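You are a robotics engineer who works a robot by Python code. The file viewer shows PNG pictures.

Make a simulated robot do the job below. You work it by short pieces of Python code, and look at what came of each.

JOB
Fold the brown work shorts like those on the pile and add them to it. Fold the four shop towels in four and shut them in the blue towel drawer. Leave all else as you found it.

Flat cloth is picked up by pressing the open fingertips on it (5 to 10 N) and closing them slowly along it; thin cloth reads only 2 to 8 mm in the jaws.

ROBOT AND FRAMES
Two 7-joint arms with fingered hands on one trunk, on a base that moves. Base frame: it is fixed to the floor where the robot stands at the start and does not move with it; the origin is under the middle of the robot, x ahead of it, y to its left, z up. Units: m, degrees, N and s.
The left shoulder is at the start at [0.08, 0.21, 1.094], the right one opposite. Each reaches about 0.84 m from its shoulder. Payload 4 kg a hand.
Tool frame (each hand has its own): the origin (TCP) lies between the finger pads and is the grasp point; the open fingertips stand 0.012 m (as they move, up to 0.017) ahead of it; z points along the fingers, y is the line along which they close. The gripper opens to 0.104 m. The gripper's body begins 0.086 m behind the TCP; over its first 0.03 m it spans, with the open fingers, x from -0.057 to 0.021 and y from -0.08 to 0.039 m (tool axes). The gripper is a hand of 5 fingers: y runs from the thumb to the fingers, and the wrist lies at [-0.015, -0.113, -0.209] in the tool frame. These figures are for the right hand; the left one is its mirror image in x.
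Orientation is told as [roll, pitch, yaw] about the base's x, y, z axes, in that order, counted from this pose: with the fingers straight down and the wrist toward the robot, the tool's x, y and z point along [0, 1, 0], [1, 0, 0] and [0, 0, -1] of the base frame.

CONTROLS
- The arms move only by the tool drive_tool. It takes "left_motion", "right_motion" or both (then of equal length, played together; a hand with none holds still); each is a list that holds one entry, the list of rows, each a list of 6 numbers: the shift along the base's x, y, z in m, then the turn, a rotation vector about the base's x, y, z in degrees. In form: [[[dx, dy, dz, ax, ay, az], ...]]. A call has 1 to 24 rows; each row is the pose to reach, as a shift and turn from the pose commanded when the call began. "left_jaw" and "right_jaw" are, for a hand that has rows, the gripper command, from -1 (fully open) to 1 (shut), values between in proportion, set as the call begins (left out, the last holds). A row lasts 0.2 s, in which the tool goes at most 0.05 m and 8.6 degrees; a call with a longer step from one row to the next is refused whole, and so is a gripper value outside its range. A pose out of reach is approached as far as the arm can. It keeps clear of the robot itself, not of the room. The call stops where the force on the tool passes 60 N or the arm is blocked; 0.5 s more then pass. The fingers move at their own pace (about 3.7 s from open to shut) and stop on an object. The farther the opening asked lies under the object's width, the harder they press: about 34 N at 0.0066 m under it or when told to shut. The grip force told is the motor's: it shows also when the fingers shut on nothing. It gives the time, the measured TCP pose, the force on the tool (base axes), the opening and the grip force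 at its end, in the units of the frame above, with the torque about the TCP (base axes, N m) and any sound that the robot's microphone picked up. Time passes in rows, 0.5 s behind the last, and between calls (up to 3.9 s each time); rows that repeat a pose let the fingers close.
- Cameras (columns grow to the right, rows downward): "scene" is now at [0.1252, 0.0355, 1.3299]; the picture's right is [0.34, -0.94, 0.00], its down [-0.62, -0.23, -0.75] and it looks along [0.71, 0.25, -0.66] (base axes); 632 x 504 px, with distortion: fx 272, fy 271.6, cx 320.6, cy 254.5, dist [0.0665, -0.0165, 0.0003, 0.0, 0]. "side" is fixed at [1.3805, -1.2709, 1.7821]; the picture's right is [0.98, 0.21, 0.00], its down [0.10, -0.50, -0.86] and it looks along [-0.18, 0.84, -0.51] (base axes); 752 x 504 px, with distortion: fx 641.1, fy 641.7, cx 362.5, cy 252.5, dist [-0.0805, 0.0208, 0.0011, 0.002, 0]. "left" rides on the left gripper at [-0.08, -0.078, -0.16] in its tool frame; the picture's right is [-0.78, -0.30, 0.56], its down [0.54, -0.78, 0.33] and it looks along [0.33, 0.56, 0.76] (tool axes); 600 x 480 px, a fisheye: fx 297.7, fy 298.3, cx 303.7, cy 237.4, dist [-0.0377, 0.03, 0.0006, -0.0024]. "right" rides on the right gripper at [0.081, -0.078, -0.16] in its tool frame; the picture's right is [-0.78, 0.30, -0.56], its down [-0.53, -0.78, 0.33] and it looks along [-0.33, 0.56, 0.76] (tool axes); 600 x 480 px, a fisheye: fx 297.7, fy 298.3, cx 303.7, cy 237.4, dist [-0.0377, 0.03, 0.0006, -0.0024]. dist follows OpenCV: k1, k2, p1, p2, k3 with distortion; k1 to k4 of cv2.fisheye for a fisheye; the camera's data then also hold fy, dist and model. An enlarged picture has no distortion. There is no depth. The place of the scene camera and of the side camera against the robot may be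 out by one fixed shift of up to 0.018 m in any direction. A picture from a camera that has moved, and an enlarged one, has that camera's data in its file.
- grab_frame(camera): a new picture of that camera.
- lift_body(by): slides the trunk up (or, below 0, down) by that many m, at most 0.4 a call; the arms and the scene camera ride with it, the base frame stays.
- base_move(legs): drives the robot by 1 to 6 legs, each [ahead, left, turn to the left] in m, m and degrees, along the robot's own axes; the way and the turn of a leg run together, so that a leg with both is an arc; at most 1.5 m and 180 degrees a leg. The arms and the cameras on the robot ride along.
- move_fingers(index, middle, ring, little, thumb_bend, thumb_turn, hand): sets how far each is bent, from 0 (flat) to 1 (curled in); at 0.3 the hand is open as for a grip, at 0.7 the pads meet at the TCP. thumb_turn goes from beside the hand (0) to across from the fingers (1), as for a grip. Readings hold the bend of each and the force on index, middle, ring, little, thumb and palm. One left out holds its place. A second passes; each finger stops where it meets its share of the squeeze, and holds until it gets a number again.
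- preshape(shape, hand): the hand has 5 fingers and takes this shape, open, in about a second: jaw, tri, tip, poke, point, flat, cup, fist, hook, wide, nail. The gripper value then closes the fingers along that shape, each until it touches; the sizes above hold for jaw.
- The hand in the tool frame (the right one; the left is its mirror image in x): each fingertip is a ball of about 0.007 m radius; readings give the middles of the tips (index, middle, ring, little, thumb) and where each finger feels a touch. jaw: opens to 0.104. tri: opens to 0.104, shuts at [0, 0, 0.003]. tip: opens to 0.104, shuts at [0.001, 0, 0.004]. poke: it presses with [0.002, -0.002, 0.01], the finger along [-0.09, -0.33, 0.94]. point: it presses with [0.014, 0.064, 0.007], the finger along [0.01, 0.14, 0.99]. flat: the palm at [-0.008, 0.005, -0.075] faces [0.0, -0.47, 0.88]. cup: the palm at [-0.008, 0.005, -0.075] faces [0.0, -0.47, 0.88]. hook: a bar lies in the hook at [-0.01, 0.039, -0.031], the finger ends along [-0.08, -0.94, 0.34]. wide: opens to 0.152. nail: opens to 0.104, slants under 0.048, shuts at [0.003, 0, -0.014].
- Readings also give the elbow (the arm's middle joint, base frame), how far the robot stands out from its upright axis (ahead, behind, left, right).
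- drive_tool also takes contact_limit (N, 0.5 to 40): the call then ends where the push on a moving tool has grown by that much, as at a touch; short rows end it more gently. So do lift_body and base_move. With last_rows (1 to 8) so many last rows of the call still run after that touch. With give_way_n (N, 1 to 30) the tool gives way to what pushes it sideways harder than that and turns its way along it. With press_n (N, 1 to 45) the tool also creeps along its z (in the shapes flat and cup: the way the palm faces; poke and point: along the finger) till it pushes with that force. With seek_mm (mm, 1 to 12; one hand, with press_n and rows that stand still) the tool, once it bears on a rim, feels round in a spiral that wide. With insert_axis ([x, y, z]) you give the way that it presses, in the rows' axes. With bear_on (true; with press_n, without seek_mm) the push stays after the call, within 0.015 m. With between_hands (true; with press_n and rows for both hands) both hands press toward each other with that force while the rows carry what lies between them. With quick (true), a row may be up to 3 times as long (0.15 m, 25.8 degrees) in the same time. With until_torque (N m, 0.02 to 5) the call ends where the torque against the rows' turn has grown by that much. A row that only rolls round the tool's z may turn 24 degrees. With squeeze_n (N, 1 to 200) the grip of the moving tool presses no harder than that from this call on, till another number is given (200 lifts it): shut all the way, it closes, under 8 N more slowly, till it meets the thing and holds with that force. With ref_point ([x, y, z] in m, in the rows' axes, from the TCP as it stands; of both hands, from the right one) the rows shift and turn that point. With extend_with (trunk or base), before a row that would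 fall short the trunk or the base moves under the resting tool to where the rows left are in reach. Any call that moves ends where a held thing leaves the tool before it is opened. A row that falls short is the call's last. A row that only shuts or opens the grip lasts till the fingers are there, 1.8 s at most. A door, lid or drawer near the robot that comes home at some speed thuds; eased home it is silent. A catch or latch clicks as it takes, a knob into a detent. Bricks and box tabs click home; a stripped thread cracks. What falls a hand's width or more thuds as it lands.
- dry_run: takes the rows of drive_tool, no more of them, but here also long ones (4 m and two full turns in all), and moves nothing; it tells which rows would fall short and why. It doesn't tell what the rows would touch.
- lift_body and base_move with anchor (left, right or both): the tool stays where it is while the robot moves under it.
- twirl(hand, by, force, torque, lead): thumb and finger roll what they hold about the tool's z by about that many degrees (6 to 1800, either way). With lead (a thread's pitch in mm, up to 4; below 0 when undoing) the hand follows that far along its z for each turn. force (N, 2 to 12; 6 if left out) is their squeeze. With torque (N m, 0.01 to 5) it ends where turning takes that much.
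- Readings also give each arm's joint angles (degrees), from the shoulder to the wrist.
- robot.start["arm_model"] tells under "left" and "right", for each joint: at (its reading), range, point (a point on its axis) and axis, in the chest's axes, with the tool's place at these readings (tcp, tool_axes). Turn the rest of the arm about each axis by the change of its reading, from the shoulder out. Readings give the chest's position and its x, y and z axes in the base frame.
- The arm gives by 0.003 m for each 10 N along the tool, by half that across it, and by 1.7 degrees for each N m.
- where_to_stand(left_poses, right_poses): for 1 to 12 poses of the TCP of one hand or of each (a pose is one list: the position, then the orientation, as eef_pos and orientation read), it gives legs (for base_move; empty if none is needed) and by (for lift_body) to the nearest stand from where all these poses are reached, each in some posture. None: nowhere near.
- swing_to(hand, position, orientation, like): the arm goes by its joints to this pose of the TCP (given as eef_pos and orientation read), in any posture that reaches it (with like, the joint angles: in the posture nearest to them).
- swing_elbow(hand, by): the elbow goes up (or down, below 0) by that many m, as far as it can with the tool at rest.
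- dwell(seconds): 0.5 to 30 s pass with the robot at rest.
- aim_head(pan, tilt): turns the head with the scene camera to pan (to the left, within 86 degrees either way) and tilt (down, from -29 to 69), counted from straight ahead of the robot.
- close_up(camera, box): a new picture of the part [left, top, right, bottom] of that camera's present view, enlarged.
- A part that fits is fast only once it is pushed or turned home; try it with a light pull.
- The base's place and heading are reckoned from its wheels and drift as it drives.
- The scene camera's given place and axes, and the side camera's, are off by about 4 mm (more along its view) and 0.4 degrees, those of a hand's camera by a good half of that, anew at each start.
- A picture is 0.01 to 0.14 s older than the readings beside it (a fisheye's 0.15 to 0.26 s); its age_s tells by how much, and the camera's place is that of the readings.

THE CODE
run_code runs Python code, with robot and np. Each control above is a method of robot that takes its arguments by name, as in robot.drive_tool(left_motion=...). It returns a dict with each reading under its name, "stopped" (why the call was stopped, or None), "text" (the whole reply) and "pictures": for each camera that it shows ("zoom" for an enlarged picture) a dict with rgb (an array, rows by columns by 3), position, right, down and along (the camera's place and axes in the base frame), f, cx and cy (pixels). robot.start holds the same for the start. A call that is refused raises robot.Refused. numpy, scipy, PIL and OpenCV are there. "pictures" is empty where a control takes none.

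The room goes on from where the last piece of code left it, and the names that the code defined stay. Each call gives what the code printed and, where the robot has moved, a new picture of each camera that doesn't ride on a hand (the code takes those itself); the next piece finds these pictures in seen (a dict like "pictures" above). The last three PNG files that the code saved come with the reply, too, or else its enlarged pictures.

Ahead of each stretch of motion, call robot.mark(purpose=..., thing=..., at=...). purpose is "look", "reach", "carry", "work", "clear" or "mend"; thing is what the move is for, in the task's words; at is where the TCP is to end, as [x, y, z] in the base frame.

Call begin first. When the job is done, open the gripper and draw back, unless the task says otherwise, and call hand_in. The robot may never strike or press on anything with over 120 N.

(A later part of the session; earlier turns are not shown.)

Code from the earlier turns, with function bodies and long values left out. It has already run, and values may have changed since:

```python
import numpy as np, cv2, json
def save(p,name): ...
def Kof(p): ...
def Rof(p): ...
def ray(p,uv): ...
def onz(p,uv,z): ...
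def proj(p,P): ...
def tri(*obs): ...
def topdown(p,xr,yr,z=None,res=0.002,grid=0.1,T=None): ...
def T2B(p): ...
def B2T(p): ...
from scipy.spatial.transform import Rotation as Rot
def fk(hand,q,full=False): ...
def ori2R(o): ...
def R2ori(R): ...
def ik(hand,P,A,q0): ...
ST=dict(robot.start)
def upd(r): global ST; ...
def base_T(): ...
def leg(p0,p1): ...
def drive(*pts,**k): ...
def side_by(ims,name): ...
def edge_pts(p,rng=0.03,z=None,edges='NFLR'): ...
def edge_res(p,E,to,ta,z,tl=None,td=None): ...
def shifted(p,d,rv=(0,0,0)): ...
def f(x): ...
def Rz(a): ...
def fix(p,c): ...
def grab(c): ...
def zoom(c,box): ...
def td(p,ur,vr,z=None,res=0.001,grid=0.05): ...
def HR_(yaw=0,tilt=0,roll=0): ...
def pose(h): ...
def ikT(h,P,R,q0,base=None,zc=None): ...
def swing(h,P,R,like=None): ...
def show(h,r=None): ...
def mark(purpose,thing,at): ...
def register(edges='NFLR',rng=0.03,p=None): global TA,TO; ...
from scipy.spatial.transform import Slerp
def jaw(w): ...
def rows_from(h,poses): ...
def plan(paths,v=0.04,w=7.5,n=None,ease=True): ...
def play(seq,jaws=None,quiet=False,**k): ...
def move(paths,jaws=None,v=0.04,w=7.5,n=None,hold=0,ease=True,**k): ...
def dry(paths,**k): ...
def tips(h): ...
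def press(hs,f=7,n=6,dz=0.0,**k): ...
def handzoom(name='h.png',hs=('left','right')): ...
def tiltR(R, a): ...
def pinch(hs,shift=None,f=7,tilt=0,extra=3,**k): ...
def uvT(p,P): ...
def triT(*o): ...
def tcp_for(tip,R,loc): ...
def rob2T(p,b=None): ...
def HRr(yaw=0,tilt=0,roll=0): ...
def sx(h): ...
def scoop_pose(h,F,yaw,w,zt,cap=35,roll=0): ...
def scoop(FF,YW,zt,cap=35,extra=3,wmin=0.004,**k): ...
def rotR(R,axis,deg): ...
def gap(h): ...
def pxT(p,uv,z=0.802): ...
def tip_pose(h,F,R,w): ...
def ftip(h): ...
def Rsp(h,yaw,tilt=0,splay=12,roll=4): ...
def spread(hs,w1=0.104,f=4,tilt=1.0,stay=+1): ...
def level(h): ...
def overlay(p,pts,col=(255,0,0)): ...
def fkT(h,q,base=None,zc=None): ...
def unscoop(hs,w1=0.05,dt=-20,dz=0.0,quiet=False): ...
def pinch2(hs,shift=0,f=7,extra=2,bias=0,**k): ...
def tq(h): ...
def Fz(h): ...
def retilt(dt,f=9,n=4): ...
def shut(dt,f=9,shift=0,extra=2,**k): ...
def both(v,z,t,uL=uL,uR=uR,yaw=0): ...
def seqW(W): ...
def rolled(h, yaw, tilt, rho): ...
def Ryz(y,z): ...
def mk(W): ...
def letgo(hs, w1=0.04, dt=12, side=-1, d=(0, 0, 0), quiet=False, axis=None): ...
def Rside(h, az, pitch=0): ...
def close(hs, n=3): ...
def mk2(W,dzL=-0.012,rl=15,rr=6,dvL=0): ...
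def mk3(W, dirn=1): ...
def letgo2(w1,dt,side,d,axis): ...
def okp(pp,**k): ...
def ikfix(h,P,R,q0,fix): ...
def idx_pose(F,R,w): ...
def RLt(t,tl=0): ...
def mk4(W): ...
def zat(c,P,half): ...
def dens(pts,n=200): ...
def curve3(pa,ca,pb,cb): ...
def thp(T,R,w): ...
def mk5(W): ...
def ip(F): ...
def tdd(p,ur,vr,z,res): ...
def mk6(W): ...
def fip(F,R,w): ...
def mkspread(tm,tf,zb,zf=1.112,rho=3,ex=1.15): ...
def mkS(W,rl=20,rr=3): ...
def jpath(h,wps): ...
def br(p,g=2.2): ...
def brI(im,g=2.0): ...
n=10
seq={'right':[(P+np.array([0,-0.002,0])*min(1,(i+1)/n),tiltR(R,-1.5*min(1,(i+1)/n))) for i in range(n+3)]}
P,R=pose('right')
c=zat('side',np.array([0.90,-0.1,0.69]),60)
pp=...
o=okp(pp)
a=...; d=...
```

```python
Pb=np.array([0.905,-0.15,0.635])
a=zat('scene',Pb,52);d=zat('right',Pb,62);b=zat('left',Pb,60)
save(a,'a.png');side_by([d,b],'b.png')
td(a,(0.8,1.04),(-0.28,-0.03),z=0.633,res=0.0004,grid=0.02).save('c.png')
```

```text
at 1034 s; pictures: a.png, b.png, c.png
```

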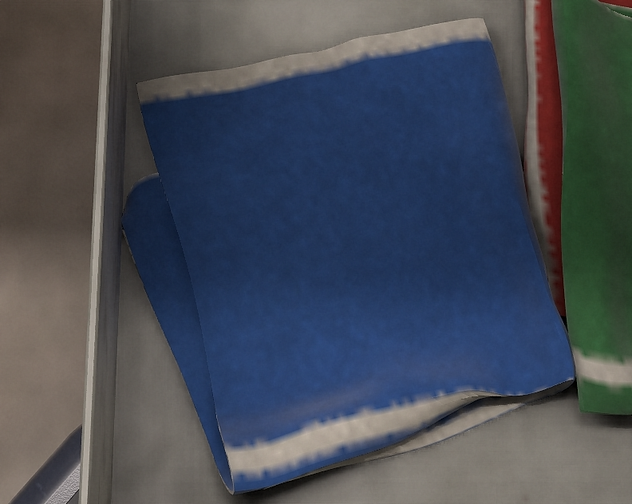

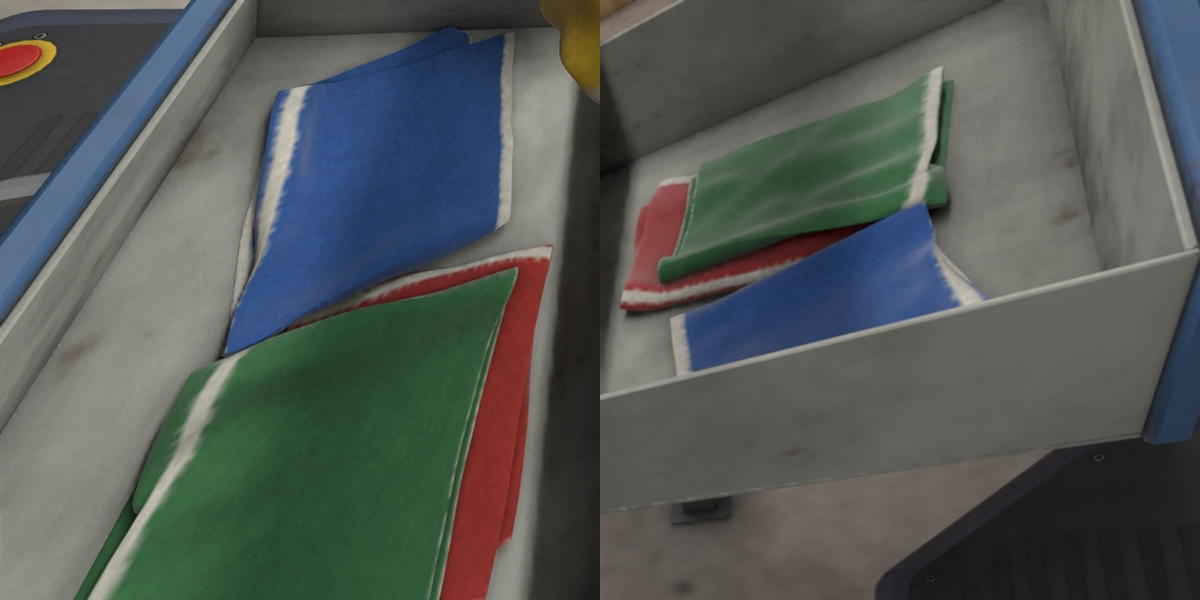

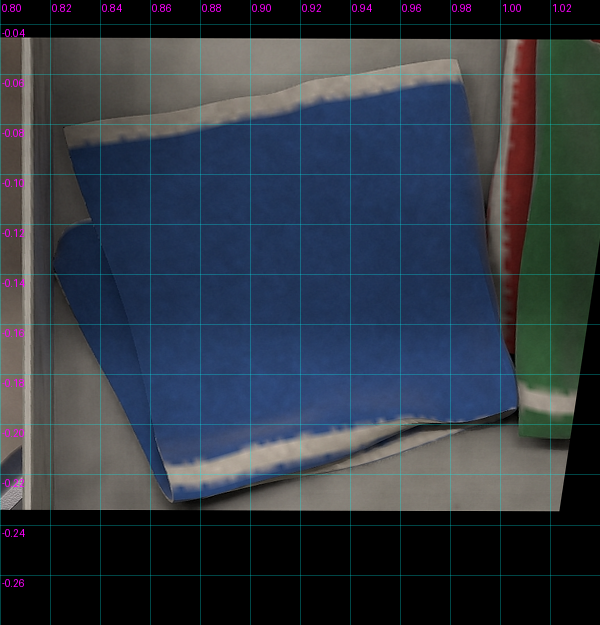

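```python
Py=np.array([0.85,-0.07,0.98])
a=zat('scene',Py,55);b=zat('left',Py,70);c=zat('side',Py+[0.02,0,-0.02],48);d=zat('right',Py,130)
side_by([a,c],'a.png');side_by([b,d],'b.png')
```

```text
at 1034 s; pictures: a.png, b.png
```

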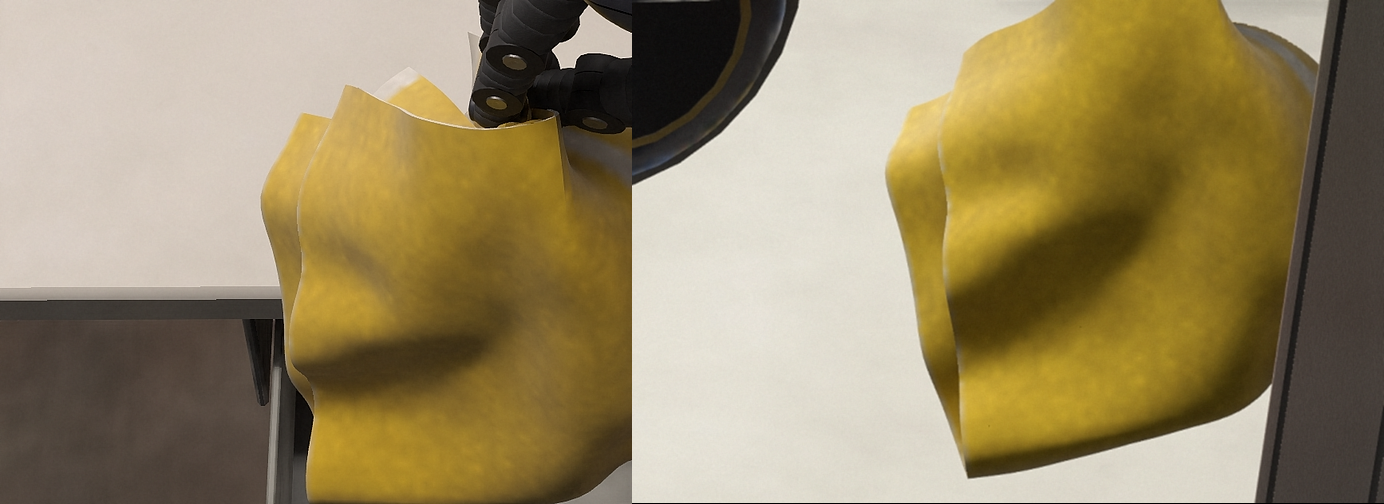

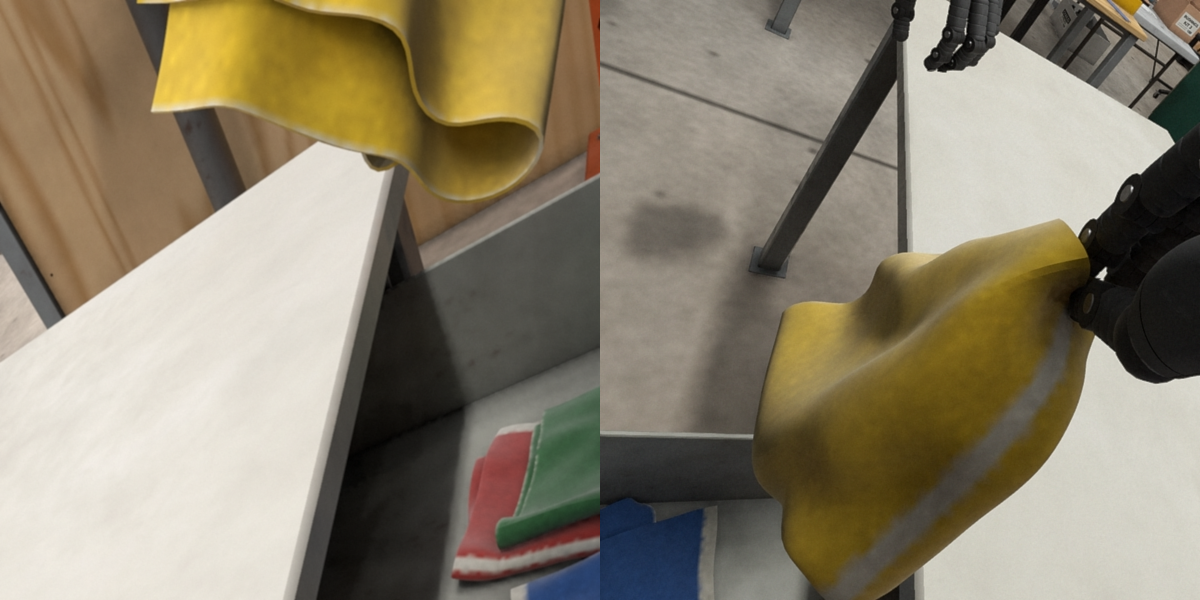

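```python
T1,e=triT((a,(345,85)),(c,(965-632,52)));T2,e2=triT((a,(303,113)),(c,(913-632,106)));print(T1,e,T2,e2)
b=zat('left',(T1+T2)/2+[0,-0.02,0],75);save(b,'a.png');print(uvT(b,T1),uvT(b,T2))
```

```text
[ 0.859  -0.0261  1.0102] [0. 0.] [ 0.8446 -0.0235  0.9892] [0.0001 0.0001]
[229.1848 -33.401 ] [244.9832  69.7765]
at 1034 s; pictures: a.png
```

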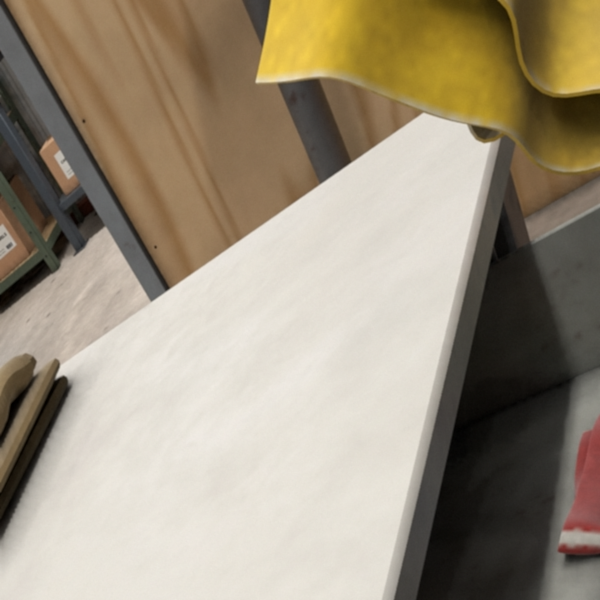

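```python
b=zat('left',(T1+T2)/2+[0,-0.02,0],125);save(b,'a.png');print(uvT(b,T1),uvT(b,T2))
print('top plain edge');curve3(a,[(330,122),(305,175),(299,220),(302,270),(292,350),(312,400),(308,495)],c,[(x-632,y) for x,y in [(965,52),(950,100),(939,145),(947,200),(943,265),(957,340),(960,400),(968,477)]])
print('top side edge');curve3(a,[(380,100),(430,121),(480,128),(520,124)],c,[(x-632,y) for x,y in [(965,52),(985,35),(1030,20),(1055,0),(1070,-15)]])
print('p2 plain edge');curve3(a,[(285,147),(263,190),(270,250),(284,330),(295,385)],c,[(x-632,y) for x,y in [(913,106),(897,135),(886,165),(895,215),(912,275),(922,350),(945,420),(968,477)]])
```

```text
[241.0934  65.2411] [250.0502 123.7366]
top plain edge
(330, 122) [323.  85.] [ 0.8543 -0.0354  1.0034] 0.0
(305, 175) [316. 108.] [ 0.8474 -0.056   1.0069] 0.0
(299, 220) [309. 161.] [ 0.845  -0.0632  0.9917] 0.0
(302, 270) [314. 215.] [ 0.8457 -0.0732  0.9778] 0.0
(292, 350) [314. 283.] [ 0.8426 -0.0935  0.9648] 0.0
(312, 400) [326. 365.] [ 0.8477 -0.0987  0.9376] 0.0
(308, 495) [334. 453.] [ 0.8464 -0.1228  0.92  ] 0.0
top side edge
(380, 100) [386.  24.] [ 0.8704 -0.0436  1.0297] 0.0
(430, 121) [437. -14.] [ 0.8823 -0.063   1.0523] 0.0027
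(480, 128) [438. -15.] [ 0.8902 -0.0605  1.049 ] 0.0094
(520, 124) [438. -15.] [ 0.897  -0.0549  1.0447] 0.0145
p2 plain edge
(285, 147) [255. 163.] [ 0.8376 -0.0243  0.9687] 0.0
(263, 190) [255. 168.] [ 0.8321 -0.0462  0.9795] 0.0001
(270, 250) [267. 228.] [ 0.8342 -0.0604  0.9657] 0.0
(284, 330) [285. 311.] [ 0.8382 -0.0784  0.9452] 0.0001
(295, 385) [298. 374.] [ 0.8414 -0.0902  0.9288] 0.0001
at 1034 s; pictures: a.png
```

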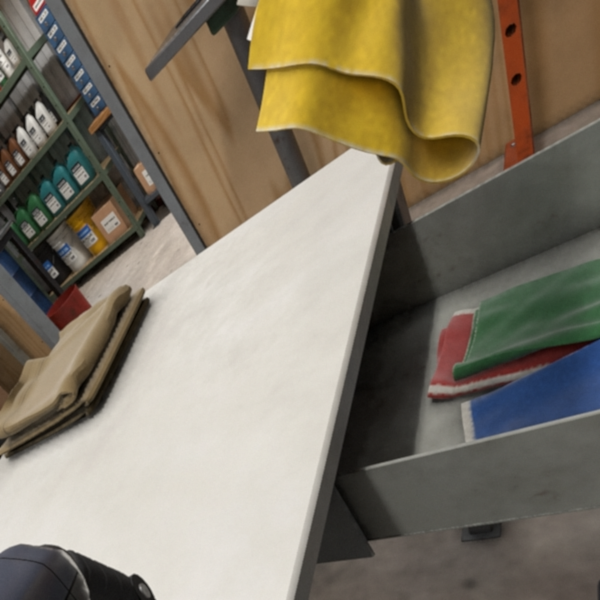

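```python
PR,RR=pose('right')
def present(Pn,yaw,tl):
    Rn=HR_(yaw,tl);Rzz=Rz(np.radians(yaw-70))
    return Rn,np.array(Pn)+Rzz@(T2-PR),Rzz@np.array([0.82,-0.09,-0.56]),Rzz@np.array([-0.3,-0.93,-0.2])
for Pn,yaw,tl in [((0.93,0.0,1.2),135,25),((0.95,0.03,1.2),130,25),((0.93,0.02,1.17),140,22),((0.93,0.05,1.2),125,28),((0.93,0.0,1.2),148,28)]:
    Rn,C,y,z=present(Pn,yaw,tl);z=z-y*(z@y)/(y@y);RLg=Ryz(y/np.linalg.norm(y),z/np.linalg.norm(z))
    pr=[((PR+np.array(Pn))/2,HR_((70+yaw)/2,30)),(Pn,Rn)]
    pl=[(C-RLg[:,2]*0.16,RLg),(C+RLg[:,2]*0.02,RLg)]
    print(Pn,yaw,np.round(C,3),okp({'right':pr}),okp({'left':pl})[1][:100],ikT('left',*pl[-1],ST['left_joint angles'])[0])
```

```text
(0.93, 0.0, 1.2) 135 [ 0.869 -0.044  1.139] (True, 'every row is in reach') every row is in reach [ 52. 107. -99. 107. 162. -44.  36.]
(0.95, 0.03, 1.2) 130 [ 0.886 -0.009  1.139] (True, 'every row is in reach') every row is in reach [  43.  104. -100.   94.  162.  -52.   33.]
(0.93, 0.02, 1.17) 140 [ 0.874 -0.03   1.109] (True, 'every row is in reach') every row is in reach [  51.  105. -104.  107.  162.  -37.   34.]
(0.93, 0.05, 1.2) 125 [0.863 0.017 1.139] (True, 'every row is in reach') every row is in reach [  41.  102. -100.   83.  162.  -64.   28.]
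(0.93, 0.0, 1.2) 148 [ 0.881 -0.057  1.139] (False, 'right hand would fall short: row 12 (row 12: joint 5, 6 at its end (1 is at the shoulder); short by 0.003 m and 1.0 degrees; the last pose is in reach with the trunk moved by 0.05 m; with extend_with the robot looks for a place fr') every row is in reach [ 57. 113. -99. 119. 162. -25.  46.]
at 1034 s; pictures: scene, side
```

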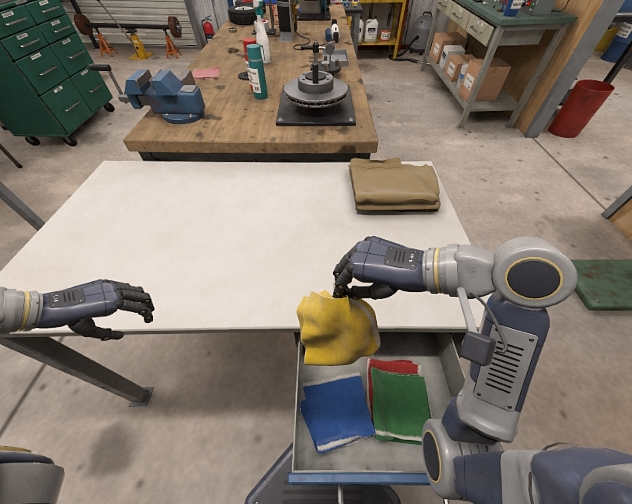

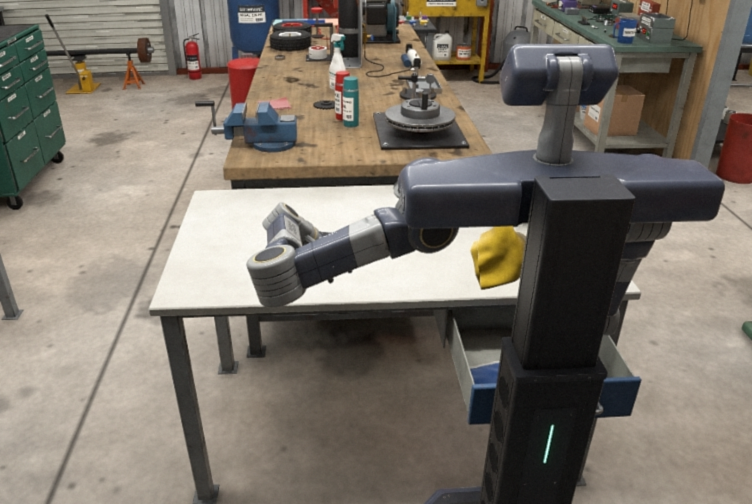

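```python
Pn=(0.93,0.025,1.17);Rn,C,y,z=present(Pn,138,22)
y=y*[1,1,0.8];y/=np.linalg.norm(y);z=z-y*(z@y);z/=np.linalg.norm(z);RLg=Ryz(y,z);print(C,RLg)
PL,RL=pose('left');sl=Slerp([0,1],Rot.from_matrix(np.array([RL,RLg])))
Ppre=C-RLg[:,2]*0.09
pp={'right':[((PR+np.array(Pn))/2,HR_(104,28)),(Pn,Rn)],'left':[((PL+Ppre)/2+[-0.02,0.01,0.02],sl(0.55).as_matrix()),(Ppre,RLg)]}
o=okp(pp);print(o)
if o[0]:
    mark('mend','yellow shop towel',tuple(Ppre))
    r=move(pp,{'left':0.034},v=0.035,w=6.5)
    a=zat('scene',C,75);b=zat('left',C,110);c=zat('side',C,50);d=zat('right',C,130)
    side_by([a,c],'a.png');side_by([b,d],'b.png')
```

```text
[ 0.8719 -0.0226  1.109 ] [[-0.4564  0.4161  0.7865]
 [-0.2762  0.774  -0.5698]
 [-0.8458 -0.4772 -0.2383]]
(True, 'every row is in reach')
right t 1038.0 P [0.93   0.0249 1.1692] F [-0.1 -1.1  0.8] w 0.0 gf 34.2 ff [0.0, 0.0, 0.0, 0.0, 0.0, 0.0] q [19, 89, -60, 55, 136, -115, -77] stop None
left t 1038.0 P [0.8012 0.029  1.1305] F [ 1.1  0.8 -1.6] w 0.0325 gf 0.1 ff [0.0, 0.0, 0.1, 0.1, 0.0, 0.1] q [58, 86, -84, 91, 140, -65, 39] stop None
at 1042 s; pictures: scene, side, a.png, b.png
```

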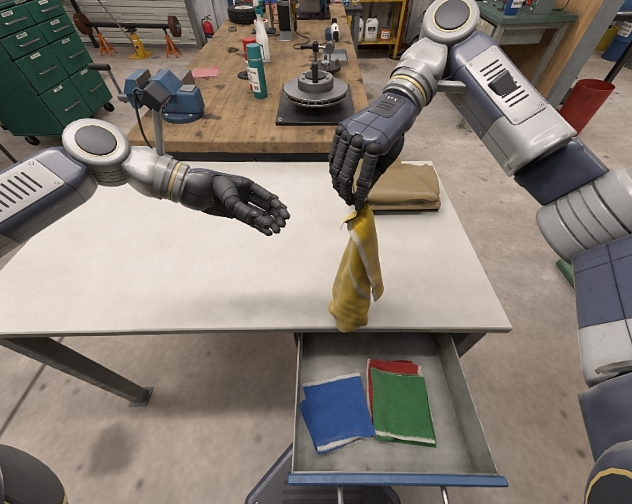

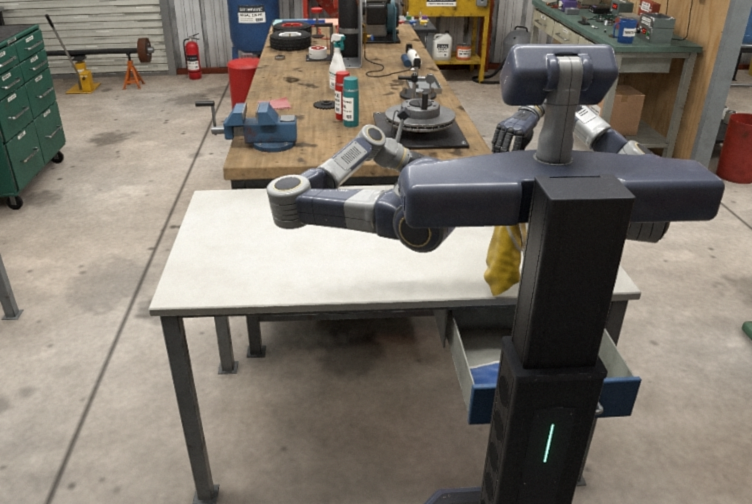

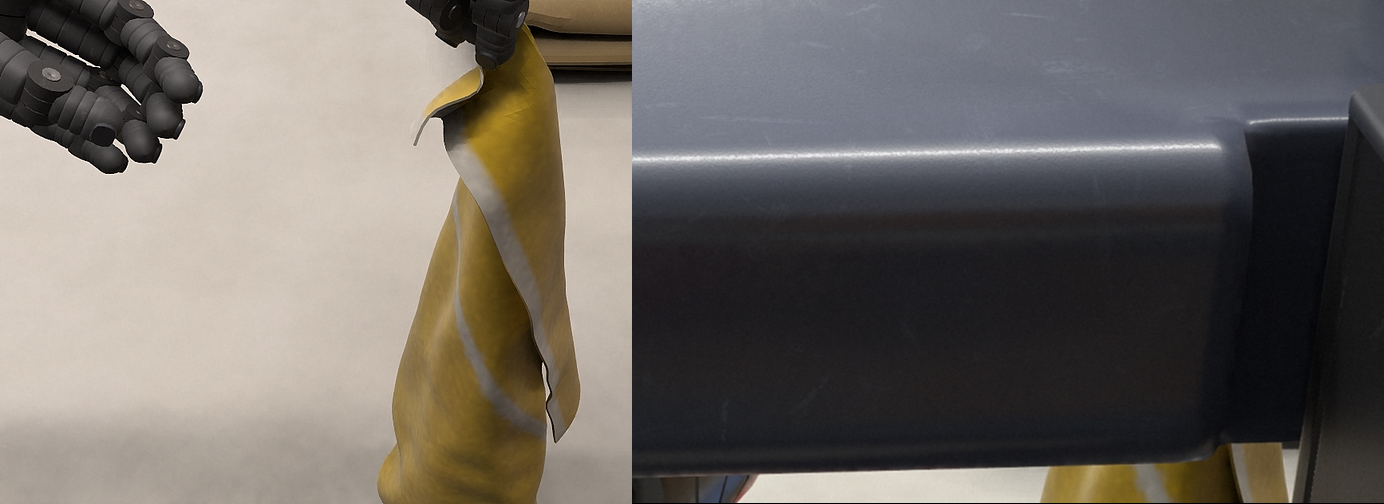

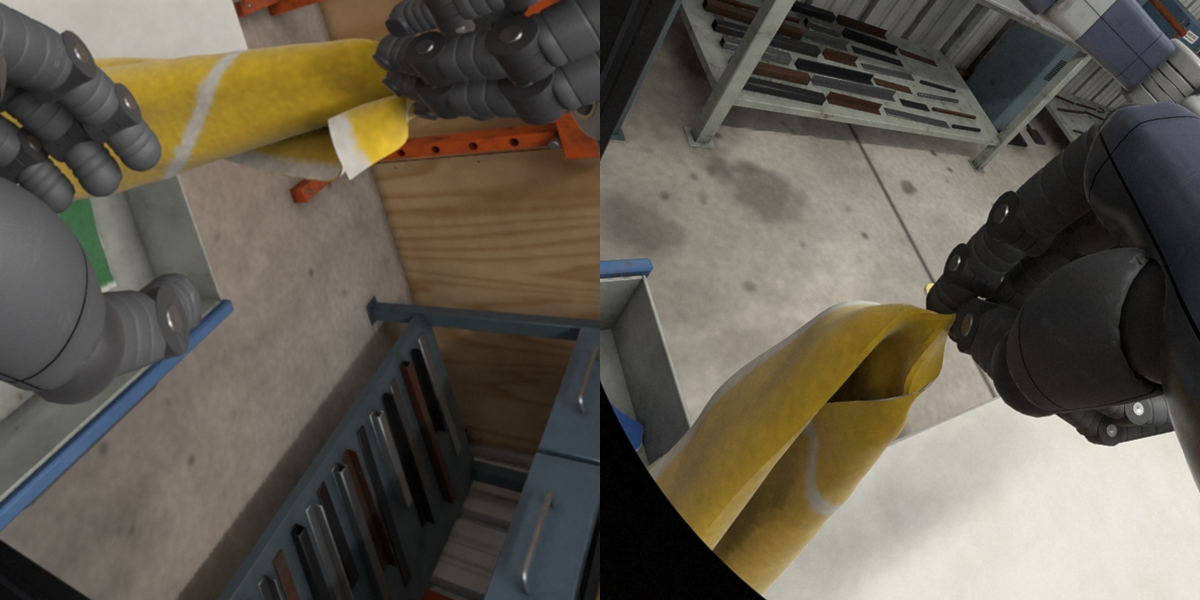

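```python
print(gap('right'))
a=zat('scene',np.array([0.93,0.02,1.02]),95);b=grab('left');c=zat('side',np.array([0.93,0.02,0.92]),60)
side_by([a,c],'a.png');save(b,'b.png')
a2=zat('scene',np.array([0.92,0.01,1.14]),36);b2=zat('left',np.array([0.91,0.01,1.14]),55);side_by([a2,b2],'c.png')
```

```text
(0.002, 0.0006)
at 1042 s; pictures: a.png, b.png, c.png
```

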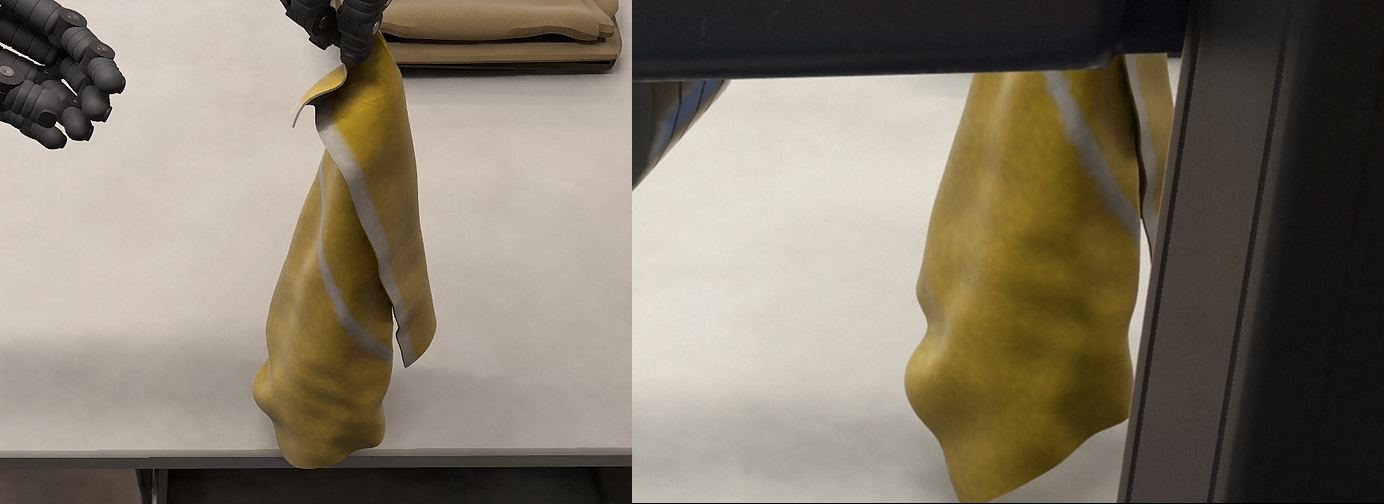

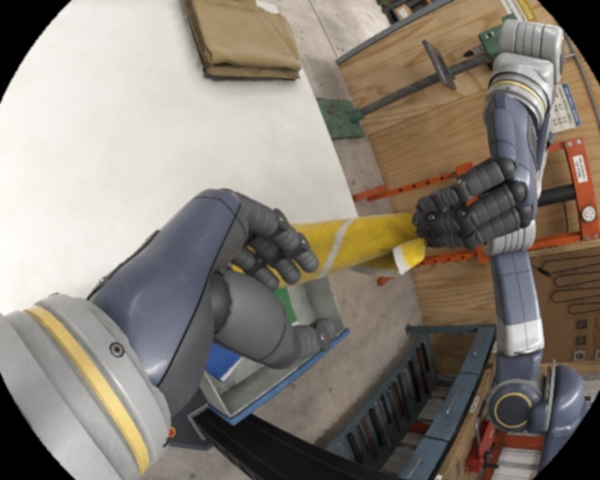

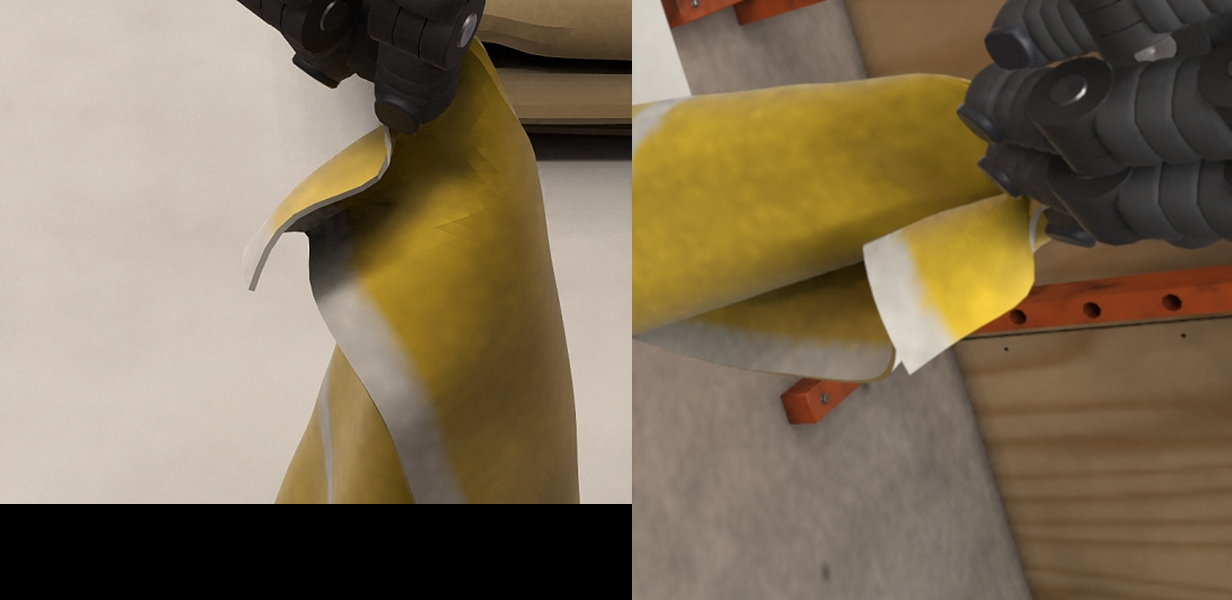

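```python
print('D',triT((a2,(252,291)),(b2,(910-632,375))))
print([np.round(pxT(a,(405,366),z),3) for z in (0.9,0.93,0.96,0.99)])
d=grab('right');print([uvT(d,pxT(a,(405,366),z)) for z in (0.9,0.93,0.96,0.99)],[uvT(b,pxT(a,(405,366),z)) for z in (0.9,0.93,0.96,0.99)],[uvT(c,pxT(a,(405,366),z)) for z in (0.9,0.93,0.96,0.99)])
b3=zat('left',np.array([0.96,-0.01,0.97]),100);a3=zat('scene',np.array([0.96,-0.01,0.99]),45)
side_by([a3,b3],'a.png');save(d,'b.png')
```

```text
D (array([ 0.9054, -0.0029,  1.141 ]), array([0.0029, 0.0029]))
[array([0.995, 0.017, 0.9  ]), array([ 0.989, -0.   ,  0.93 ]), array([ 0.982, -0.017,  0.96 ]), array([ 0.975, -0.035,  0.99 ])]
[array([125.7365, 394.3102]), array([129.4675, 374.7652]), array([134.1461, 352.7484]), array([140.0164, 328.0129])] [array([294.319 , 252.4416]), array([307.2858, 261.7181]), array([321.6203, 271.9195]), array([337.4218, 283.0998])] [array([523.4232, 293.7774]), array([528.4059, 254.4639]), array([533.5744, 213.6839]), array([538.9394, 171.354 ])]
at 1042 s; pictures: a.png, b.png
```

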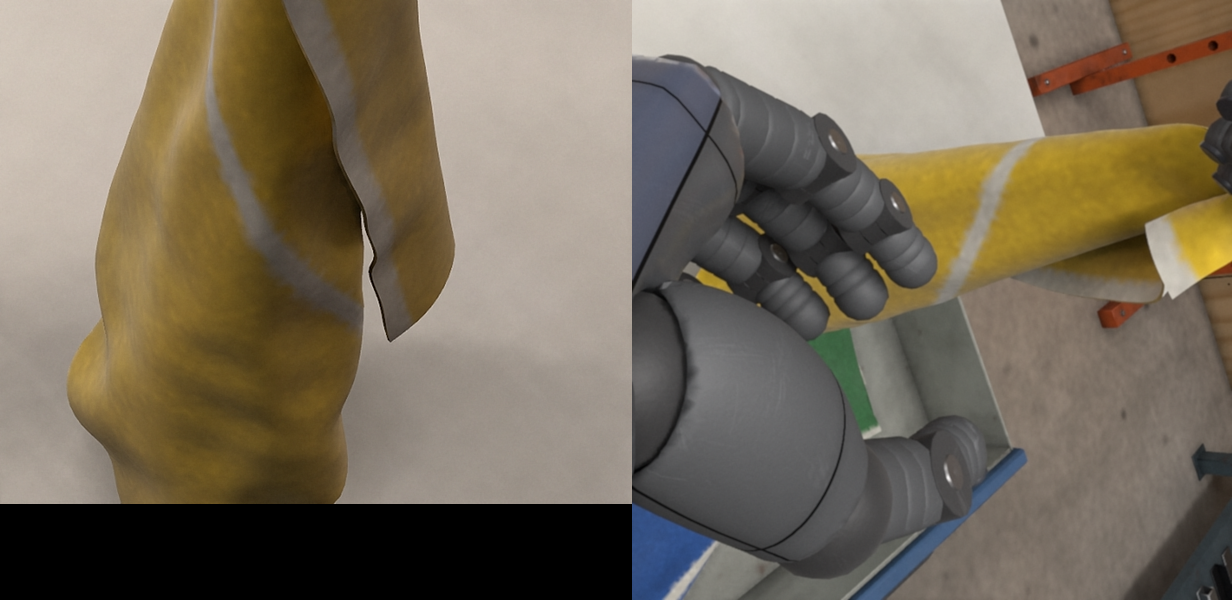

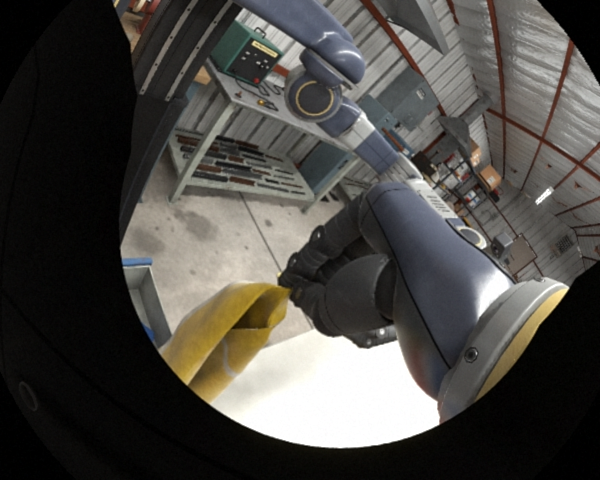

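```python
PR,RR=pose('right');PL,RL=pose('left')
RLn=Rside('left',15,14);sl=Slerp([0,1],Rot.from_matrix(np.array([RL,RLn])))
pp={'right':[((0.928,0.055,1.205),HR_(108,30)),((0.92,0.10,1.215),HR_(72,38))],'left':[((0.785,0.02,1.05),sl(0.5).as_matrix()),((0.80,0.0,0.97),RLn)]}
o=okp(pp);print(o)
if o[0]:
    mark('mend','yellow shop towel',(0.80,0.0,0.97))
    r=move(pp,{'left':0.04},v=0.025,w=6)
    print(gap('right'))
    C=np.array([0.93,0.06,1.0])
    a=zat('scene',C,85);b=zat('left',C,130);c=zat('side',C,55)
    side_by([a,c],'a.png');save(b,'b.png')
```

```text
(True, 'every row is in reach')
right t 1044.6 P [0.9199 0.0989 1.2152] F [ 0.3 -1.3 -1.3] w 0.0 gf 34.1 ff [0.0, 0.1, 0.1, 0.1, 0.1, 0.0] q [47, 82, -61, 91, 122, -54, -36] stop None
left t 1044.6 P [ 0.8002 -0.0002  0.9701] F [-0.7  1.4 -2.2] w 0.0385 gf 0.0 ff [0.0, 0.0, 0.1, 0.1, 0.0, 0.1] q [82, 67, -136, 120, 105, 22, 26] stop None
(0.0028, 0.0006)
at 1049 s; pictures: scene, side, a.png, b.png
```

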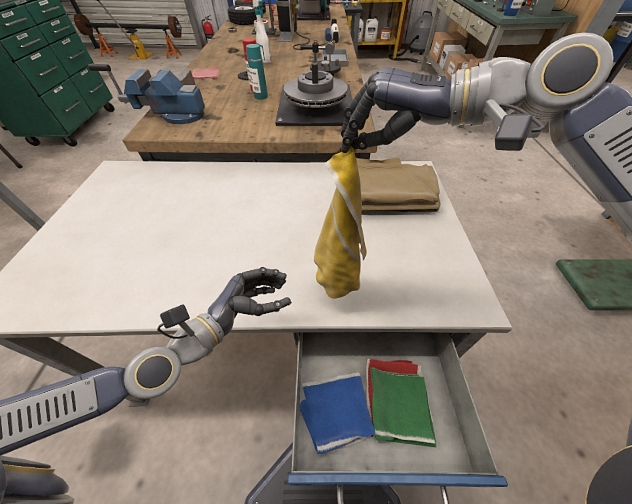

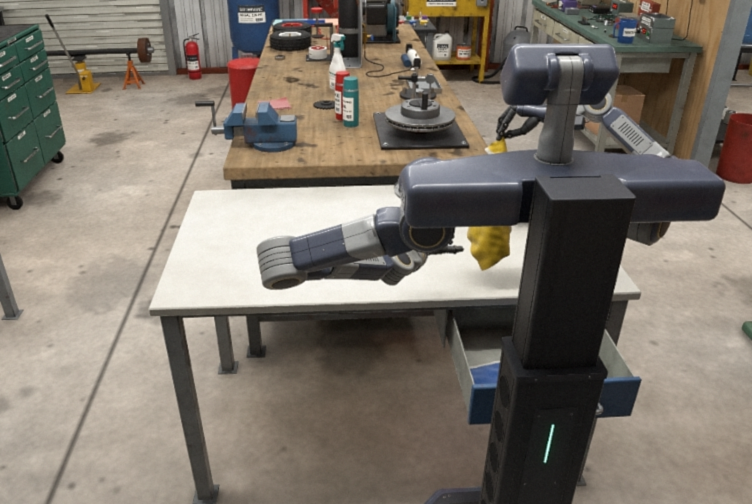

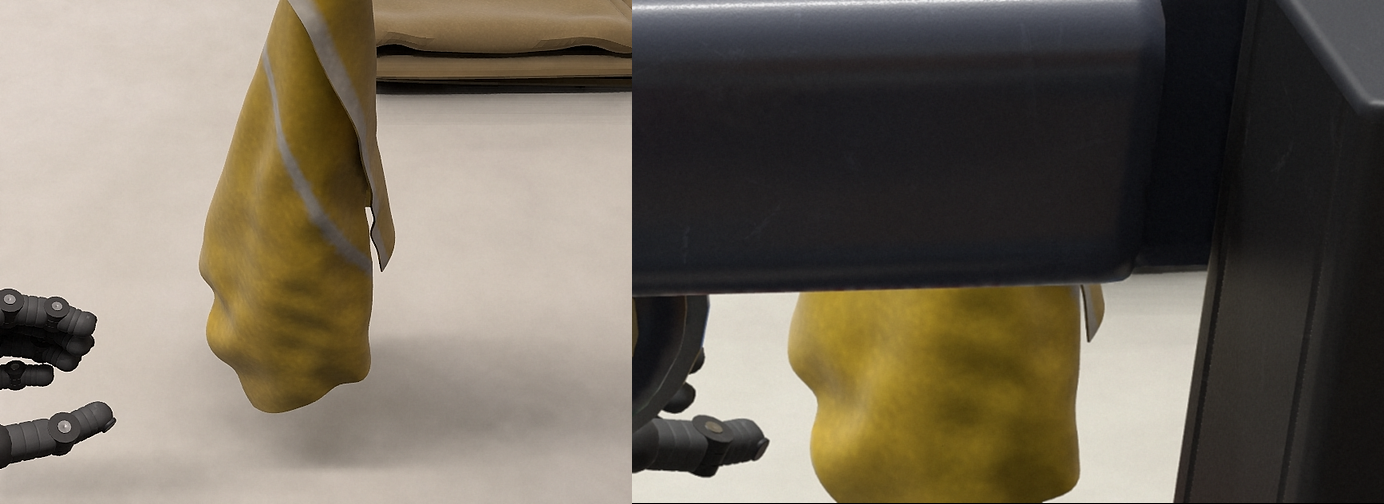

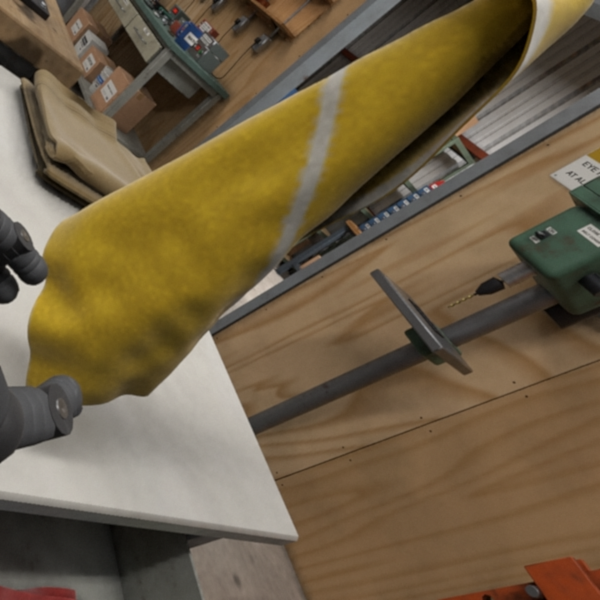

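```python
H,e=triT((a,(382,271)),(c,(1088-632,343)));print(H,e)
a3=zat('scene',H+[-0.01,0,0.02],32);c3=zat('side',H+[-0.01,0,0.0],25);d3=zat('right',H+[-0.01,0,0.05],110)
side_by([a3,c3],'a.png');save(d3,'b.png')
for du in (0,-0.08,-0.16):
  for az in (65,80,95):
    R=Rside('left',az,14);Pg=H+[du,0.02,0.02];R0_=pose('left')[1];sl=Slerp([0,1],Rot.from_matrix(np.array([R0_,R])))
    pl=[((pose('left')[0]+Pg-R[:,2]*0.1)/2+[0,-0.05,0],sl(0.5).as_matrix()),(Pg-R[:,2]*0.1,R),(Pg,R)]
    print(du,az,okp({'left':pl})[1][:90],ikT('left',Pg,R,ST['left_joint angles'])[0])
```

```text
[0.9756 0.0947 0.9408] [0.0007 0.0007]
0 65 left hand would fall short: row 3 (row 3: joint 3 at its end (1 is at the shoulder); short [  97.  -26. -141.   78.   92.   60.  -24.]
0 80 left hand would fall short: row 3, 4, 5 (row 3: joint 3 at its end (1 is at the shoulder); [ 101.  -37. -143.   62.   81.   76.  -14.]
0 95 left hand would fall short: row 3, 4, 10 (row 3: joint 3 at its end (1 is at the shoulder) [ 105.  -51. -135.   40.   67.   89.   -2.]
-0.08 65 left hand would fall short: row 3, 4, 5, 6, 7 (row 3: joint 3 at its end (1 is at the shou [  95.  -13. -136.   92.  102.   57.  -30.]
-0.08 80 left hand would fall short: row 3, 4, 5, 6, 7, 8, 9 (row 3: joint 3 at its end (1 is at th [  98.  -25. -138.   80.   89.   71.  -21.]
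-0.08 95 left hand would fall short: row 3, 4, 5, 6, 7, 8, 9, 10 (row 3: joint 3 at its end (1 is a [ 104.  -36. -140.   64.   79.   85.  -13.]
-0.16 65 left hand would fall short: row 3, 4, 5, 6, 7, 8 (row 3: joint 3 at its end (1 is at the s [  91.    0. -127.  102.  114.   55.  -32.]
-0.16 80 left hand would fall short: row 3, 4, 5, 6, 7, 8, 9, 10 (row 3: joint 3 at its end (1 is a [  96.  -12. -133.   93.   98.   67.  -26.]
-0.16 95 left hand would fall short: row 3, 4, 5, 6, 7, 8, 9, 10, 11, 12 (row 3: joint 3 at its end [ 101.  -25. -135.   80.   86.   79.  -19.]
at 1049 s; pictures: scene, side, a.png, b.png
```

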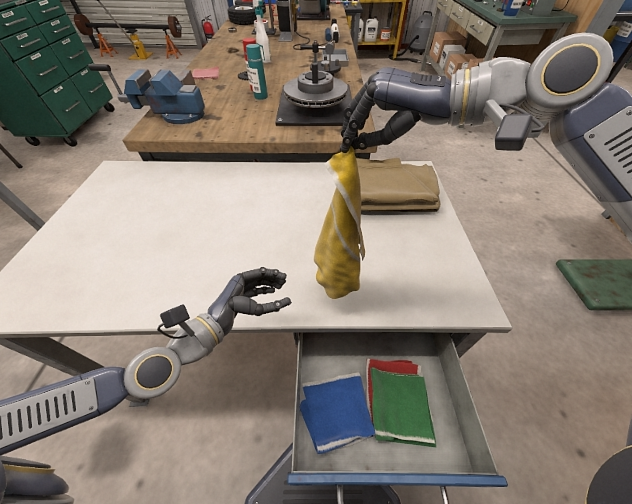

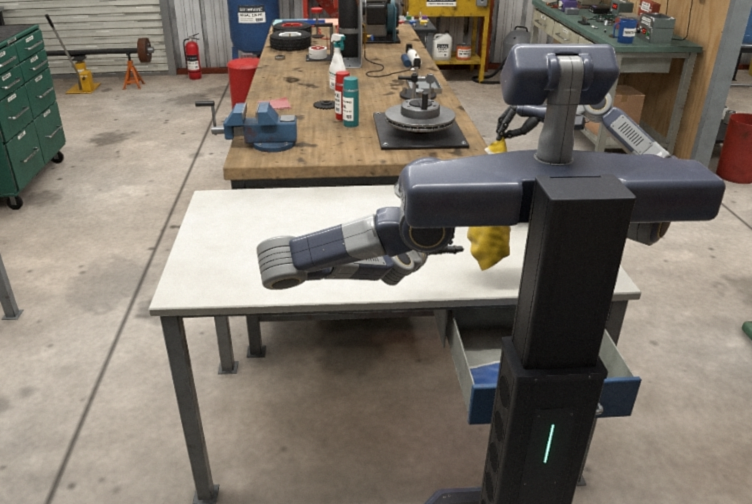

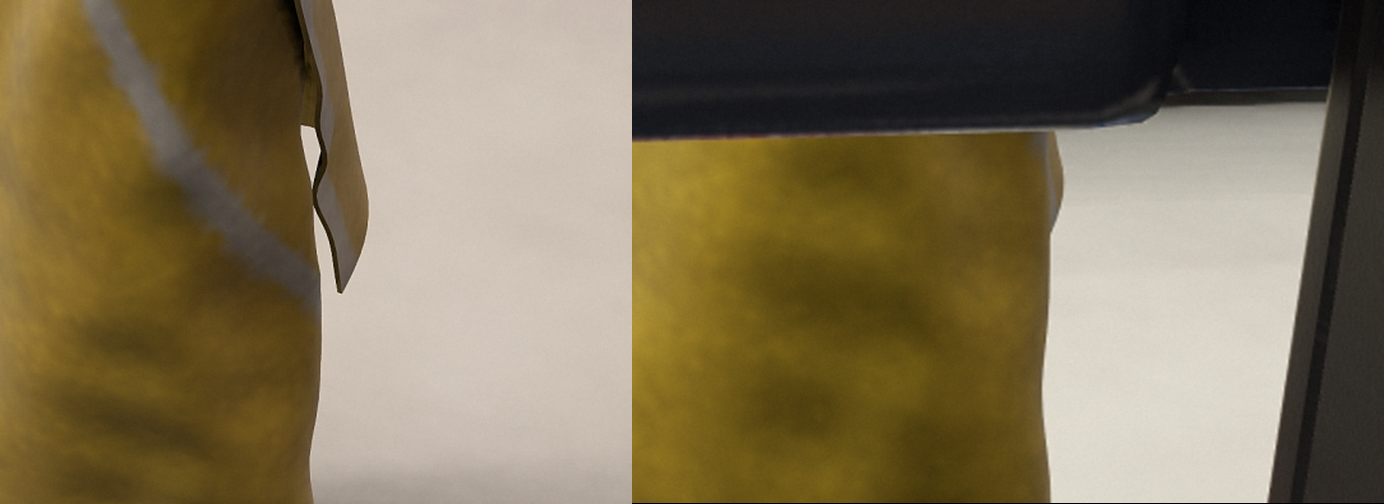

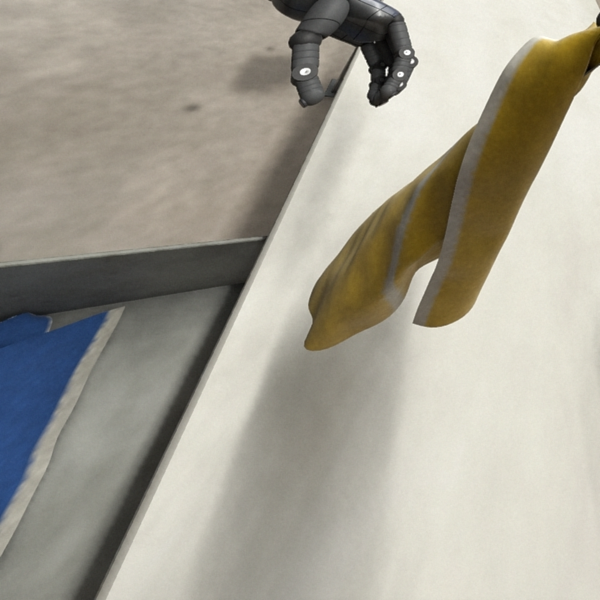

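```python
pp={'right':[((0.915,0.115,1.215),HR_(25,42)),((0.91,0.13,1.215),HR_(-30,42))]}
o=okp(pp);print(o)
if o[0]:
    mark('mend','yellow shop towel',(0.91,0.13,1.215))
    r=move(pp,v=0.025,w=7.5)
    print(gap('right'))
    C=np.array([0.91,0.10,1.0])
    a=zat('scene',C,85);b=zat('left',C,130);c=zat('side',C,55)
    side_by([a,c],'a.png');save(b,'b.png')
```

```text
(True, 'every row is in reach')
right t 1055.5 P [0.9099 0.1313 1.2148] F [-1.5  1.5 -1. ] w 0.0 gf 34.0 ff [0.0, 0.0, 0.0, 0.0, 0.0, 0.0] q [-43, 56, -5, 92, -70, -95, 32] stop None
(0.0035, 0.0001)
at 1057 s; pictures: scene, side, a.png, b.png
```

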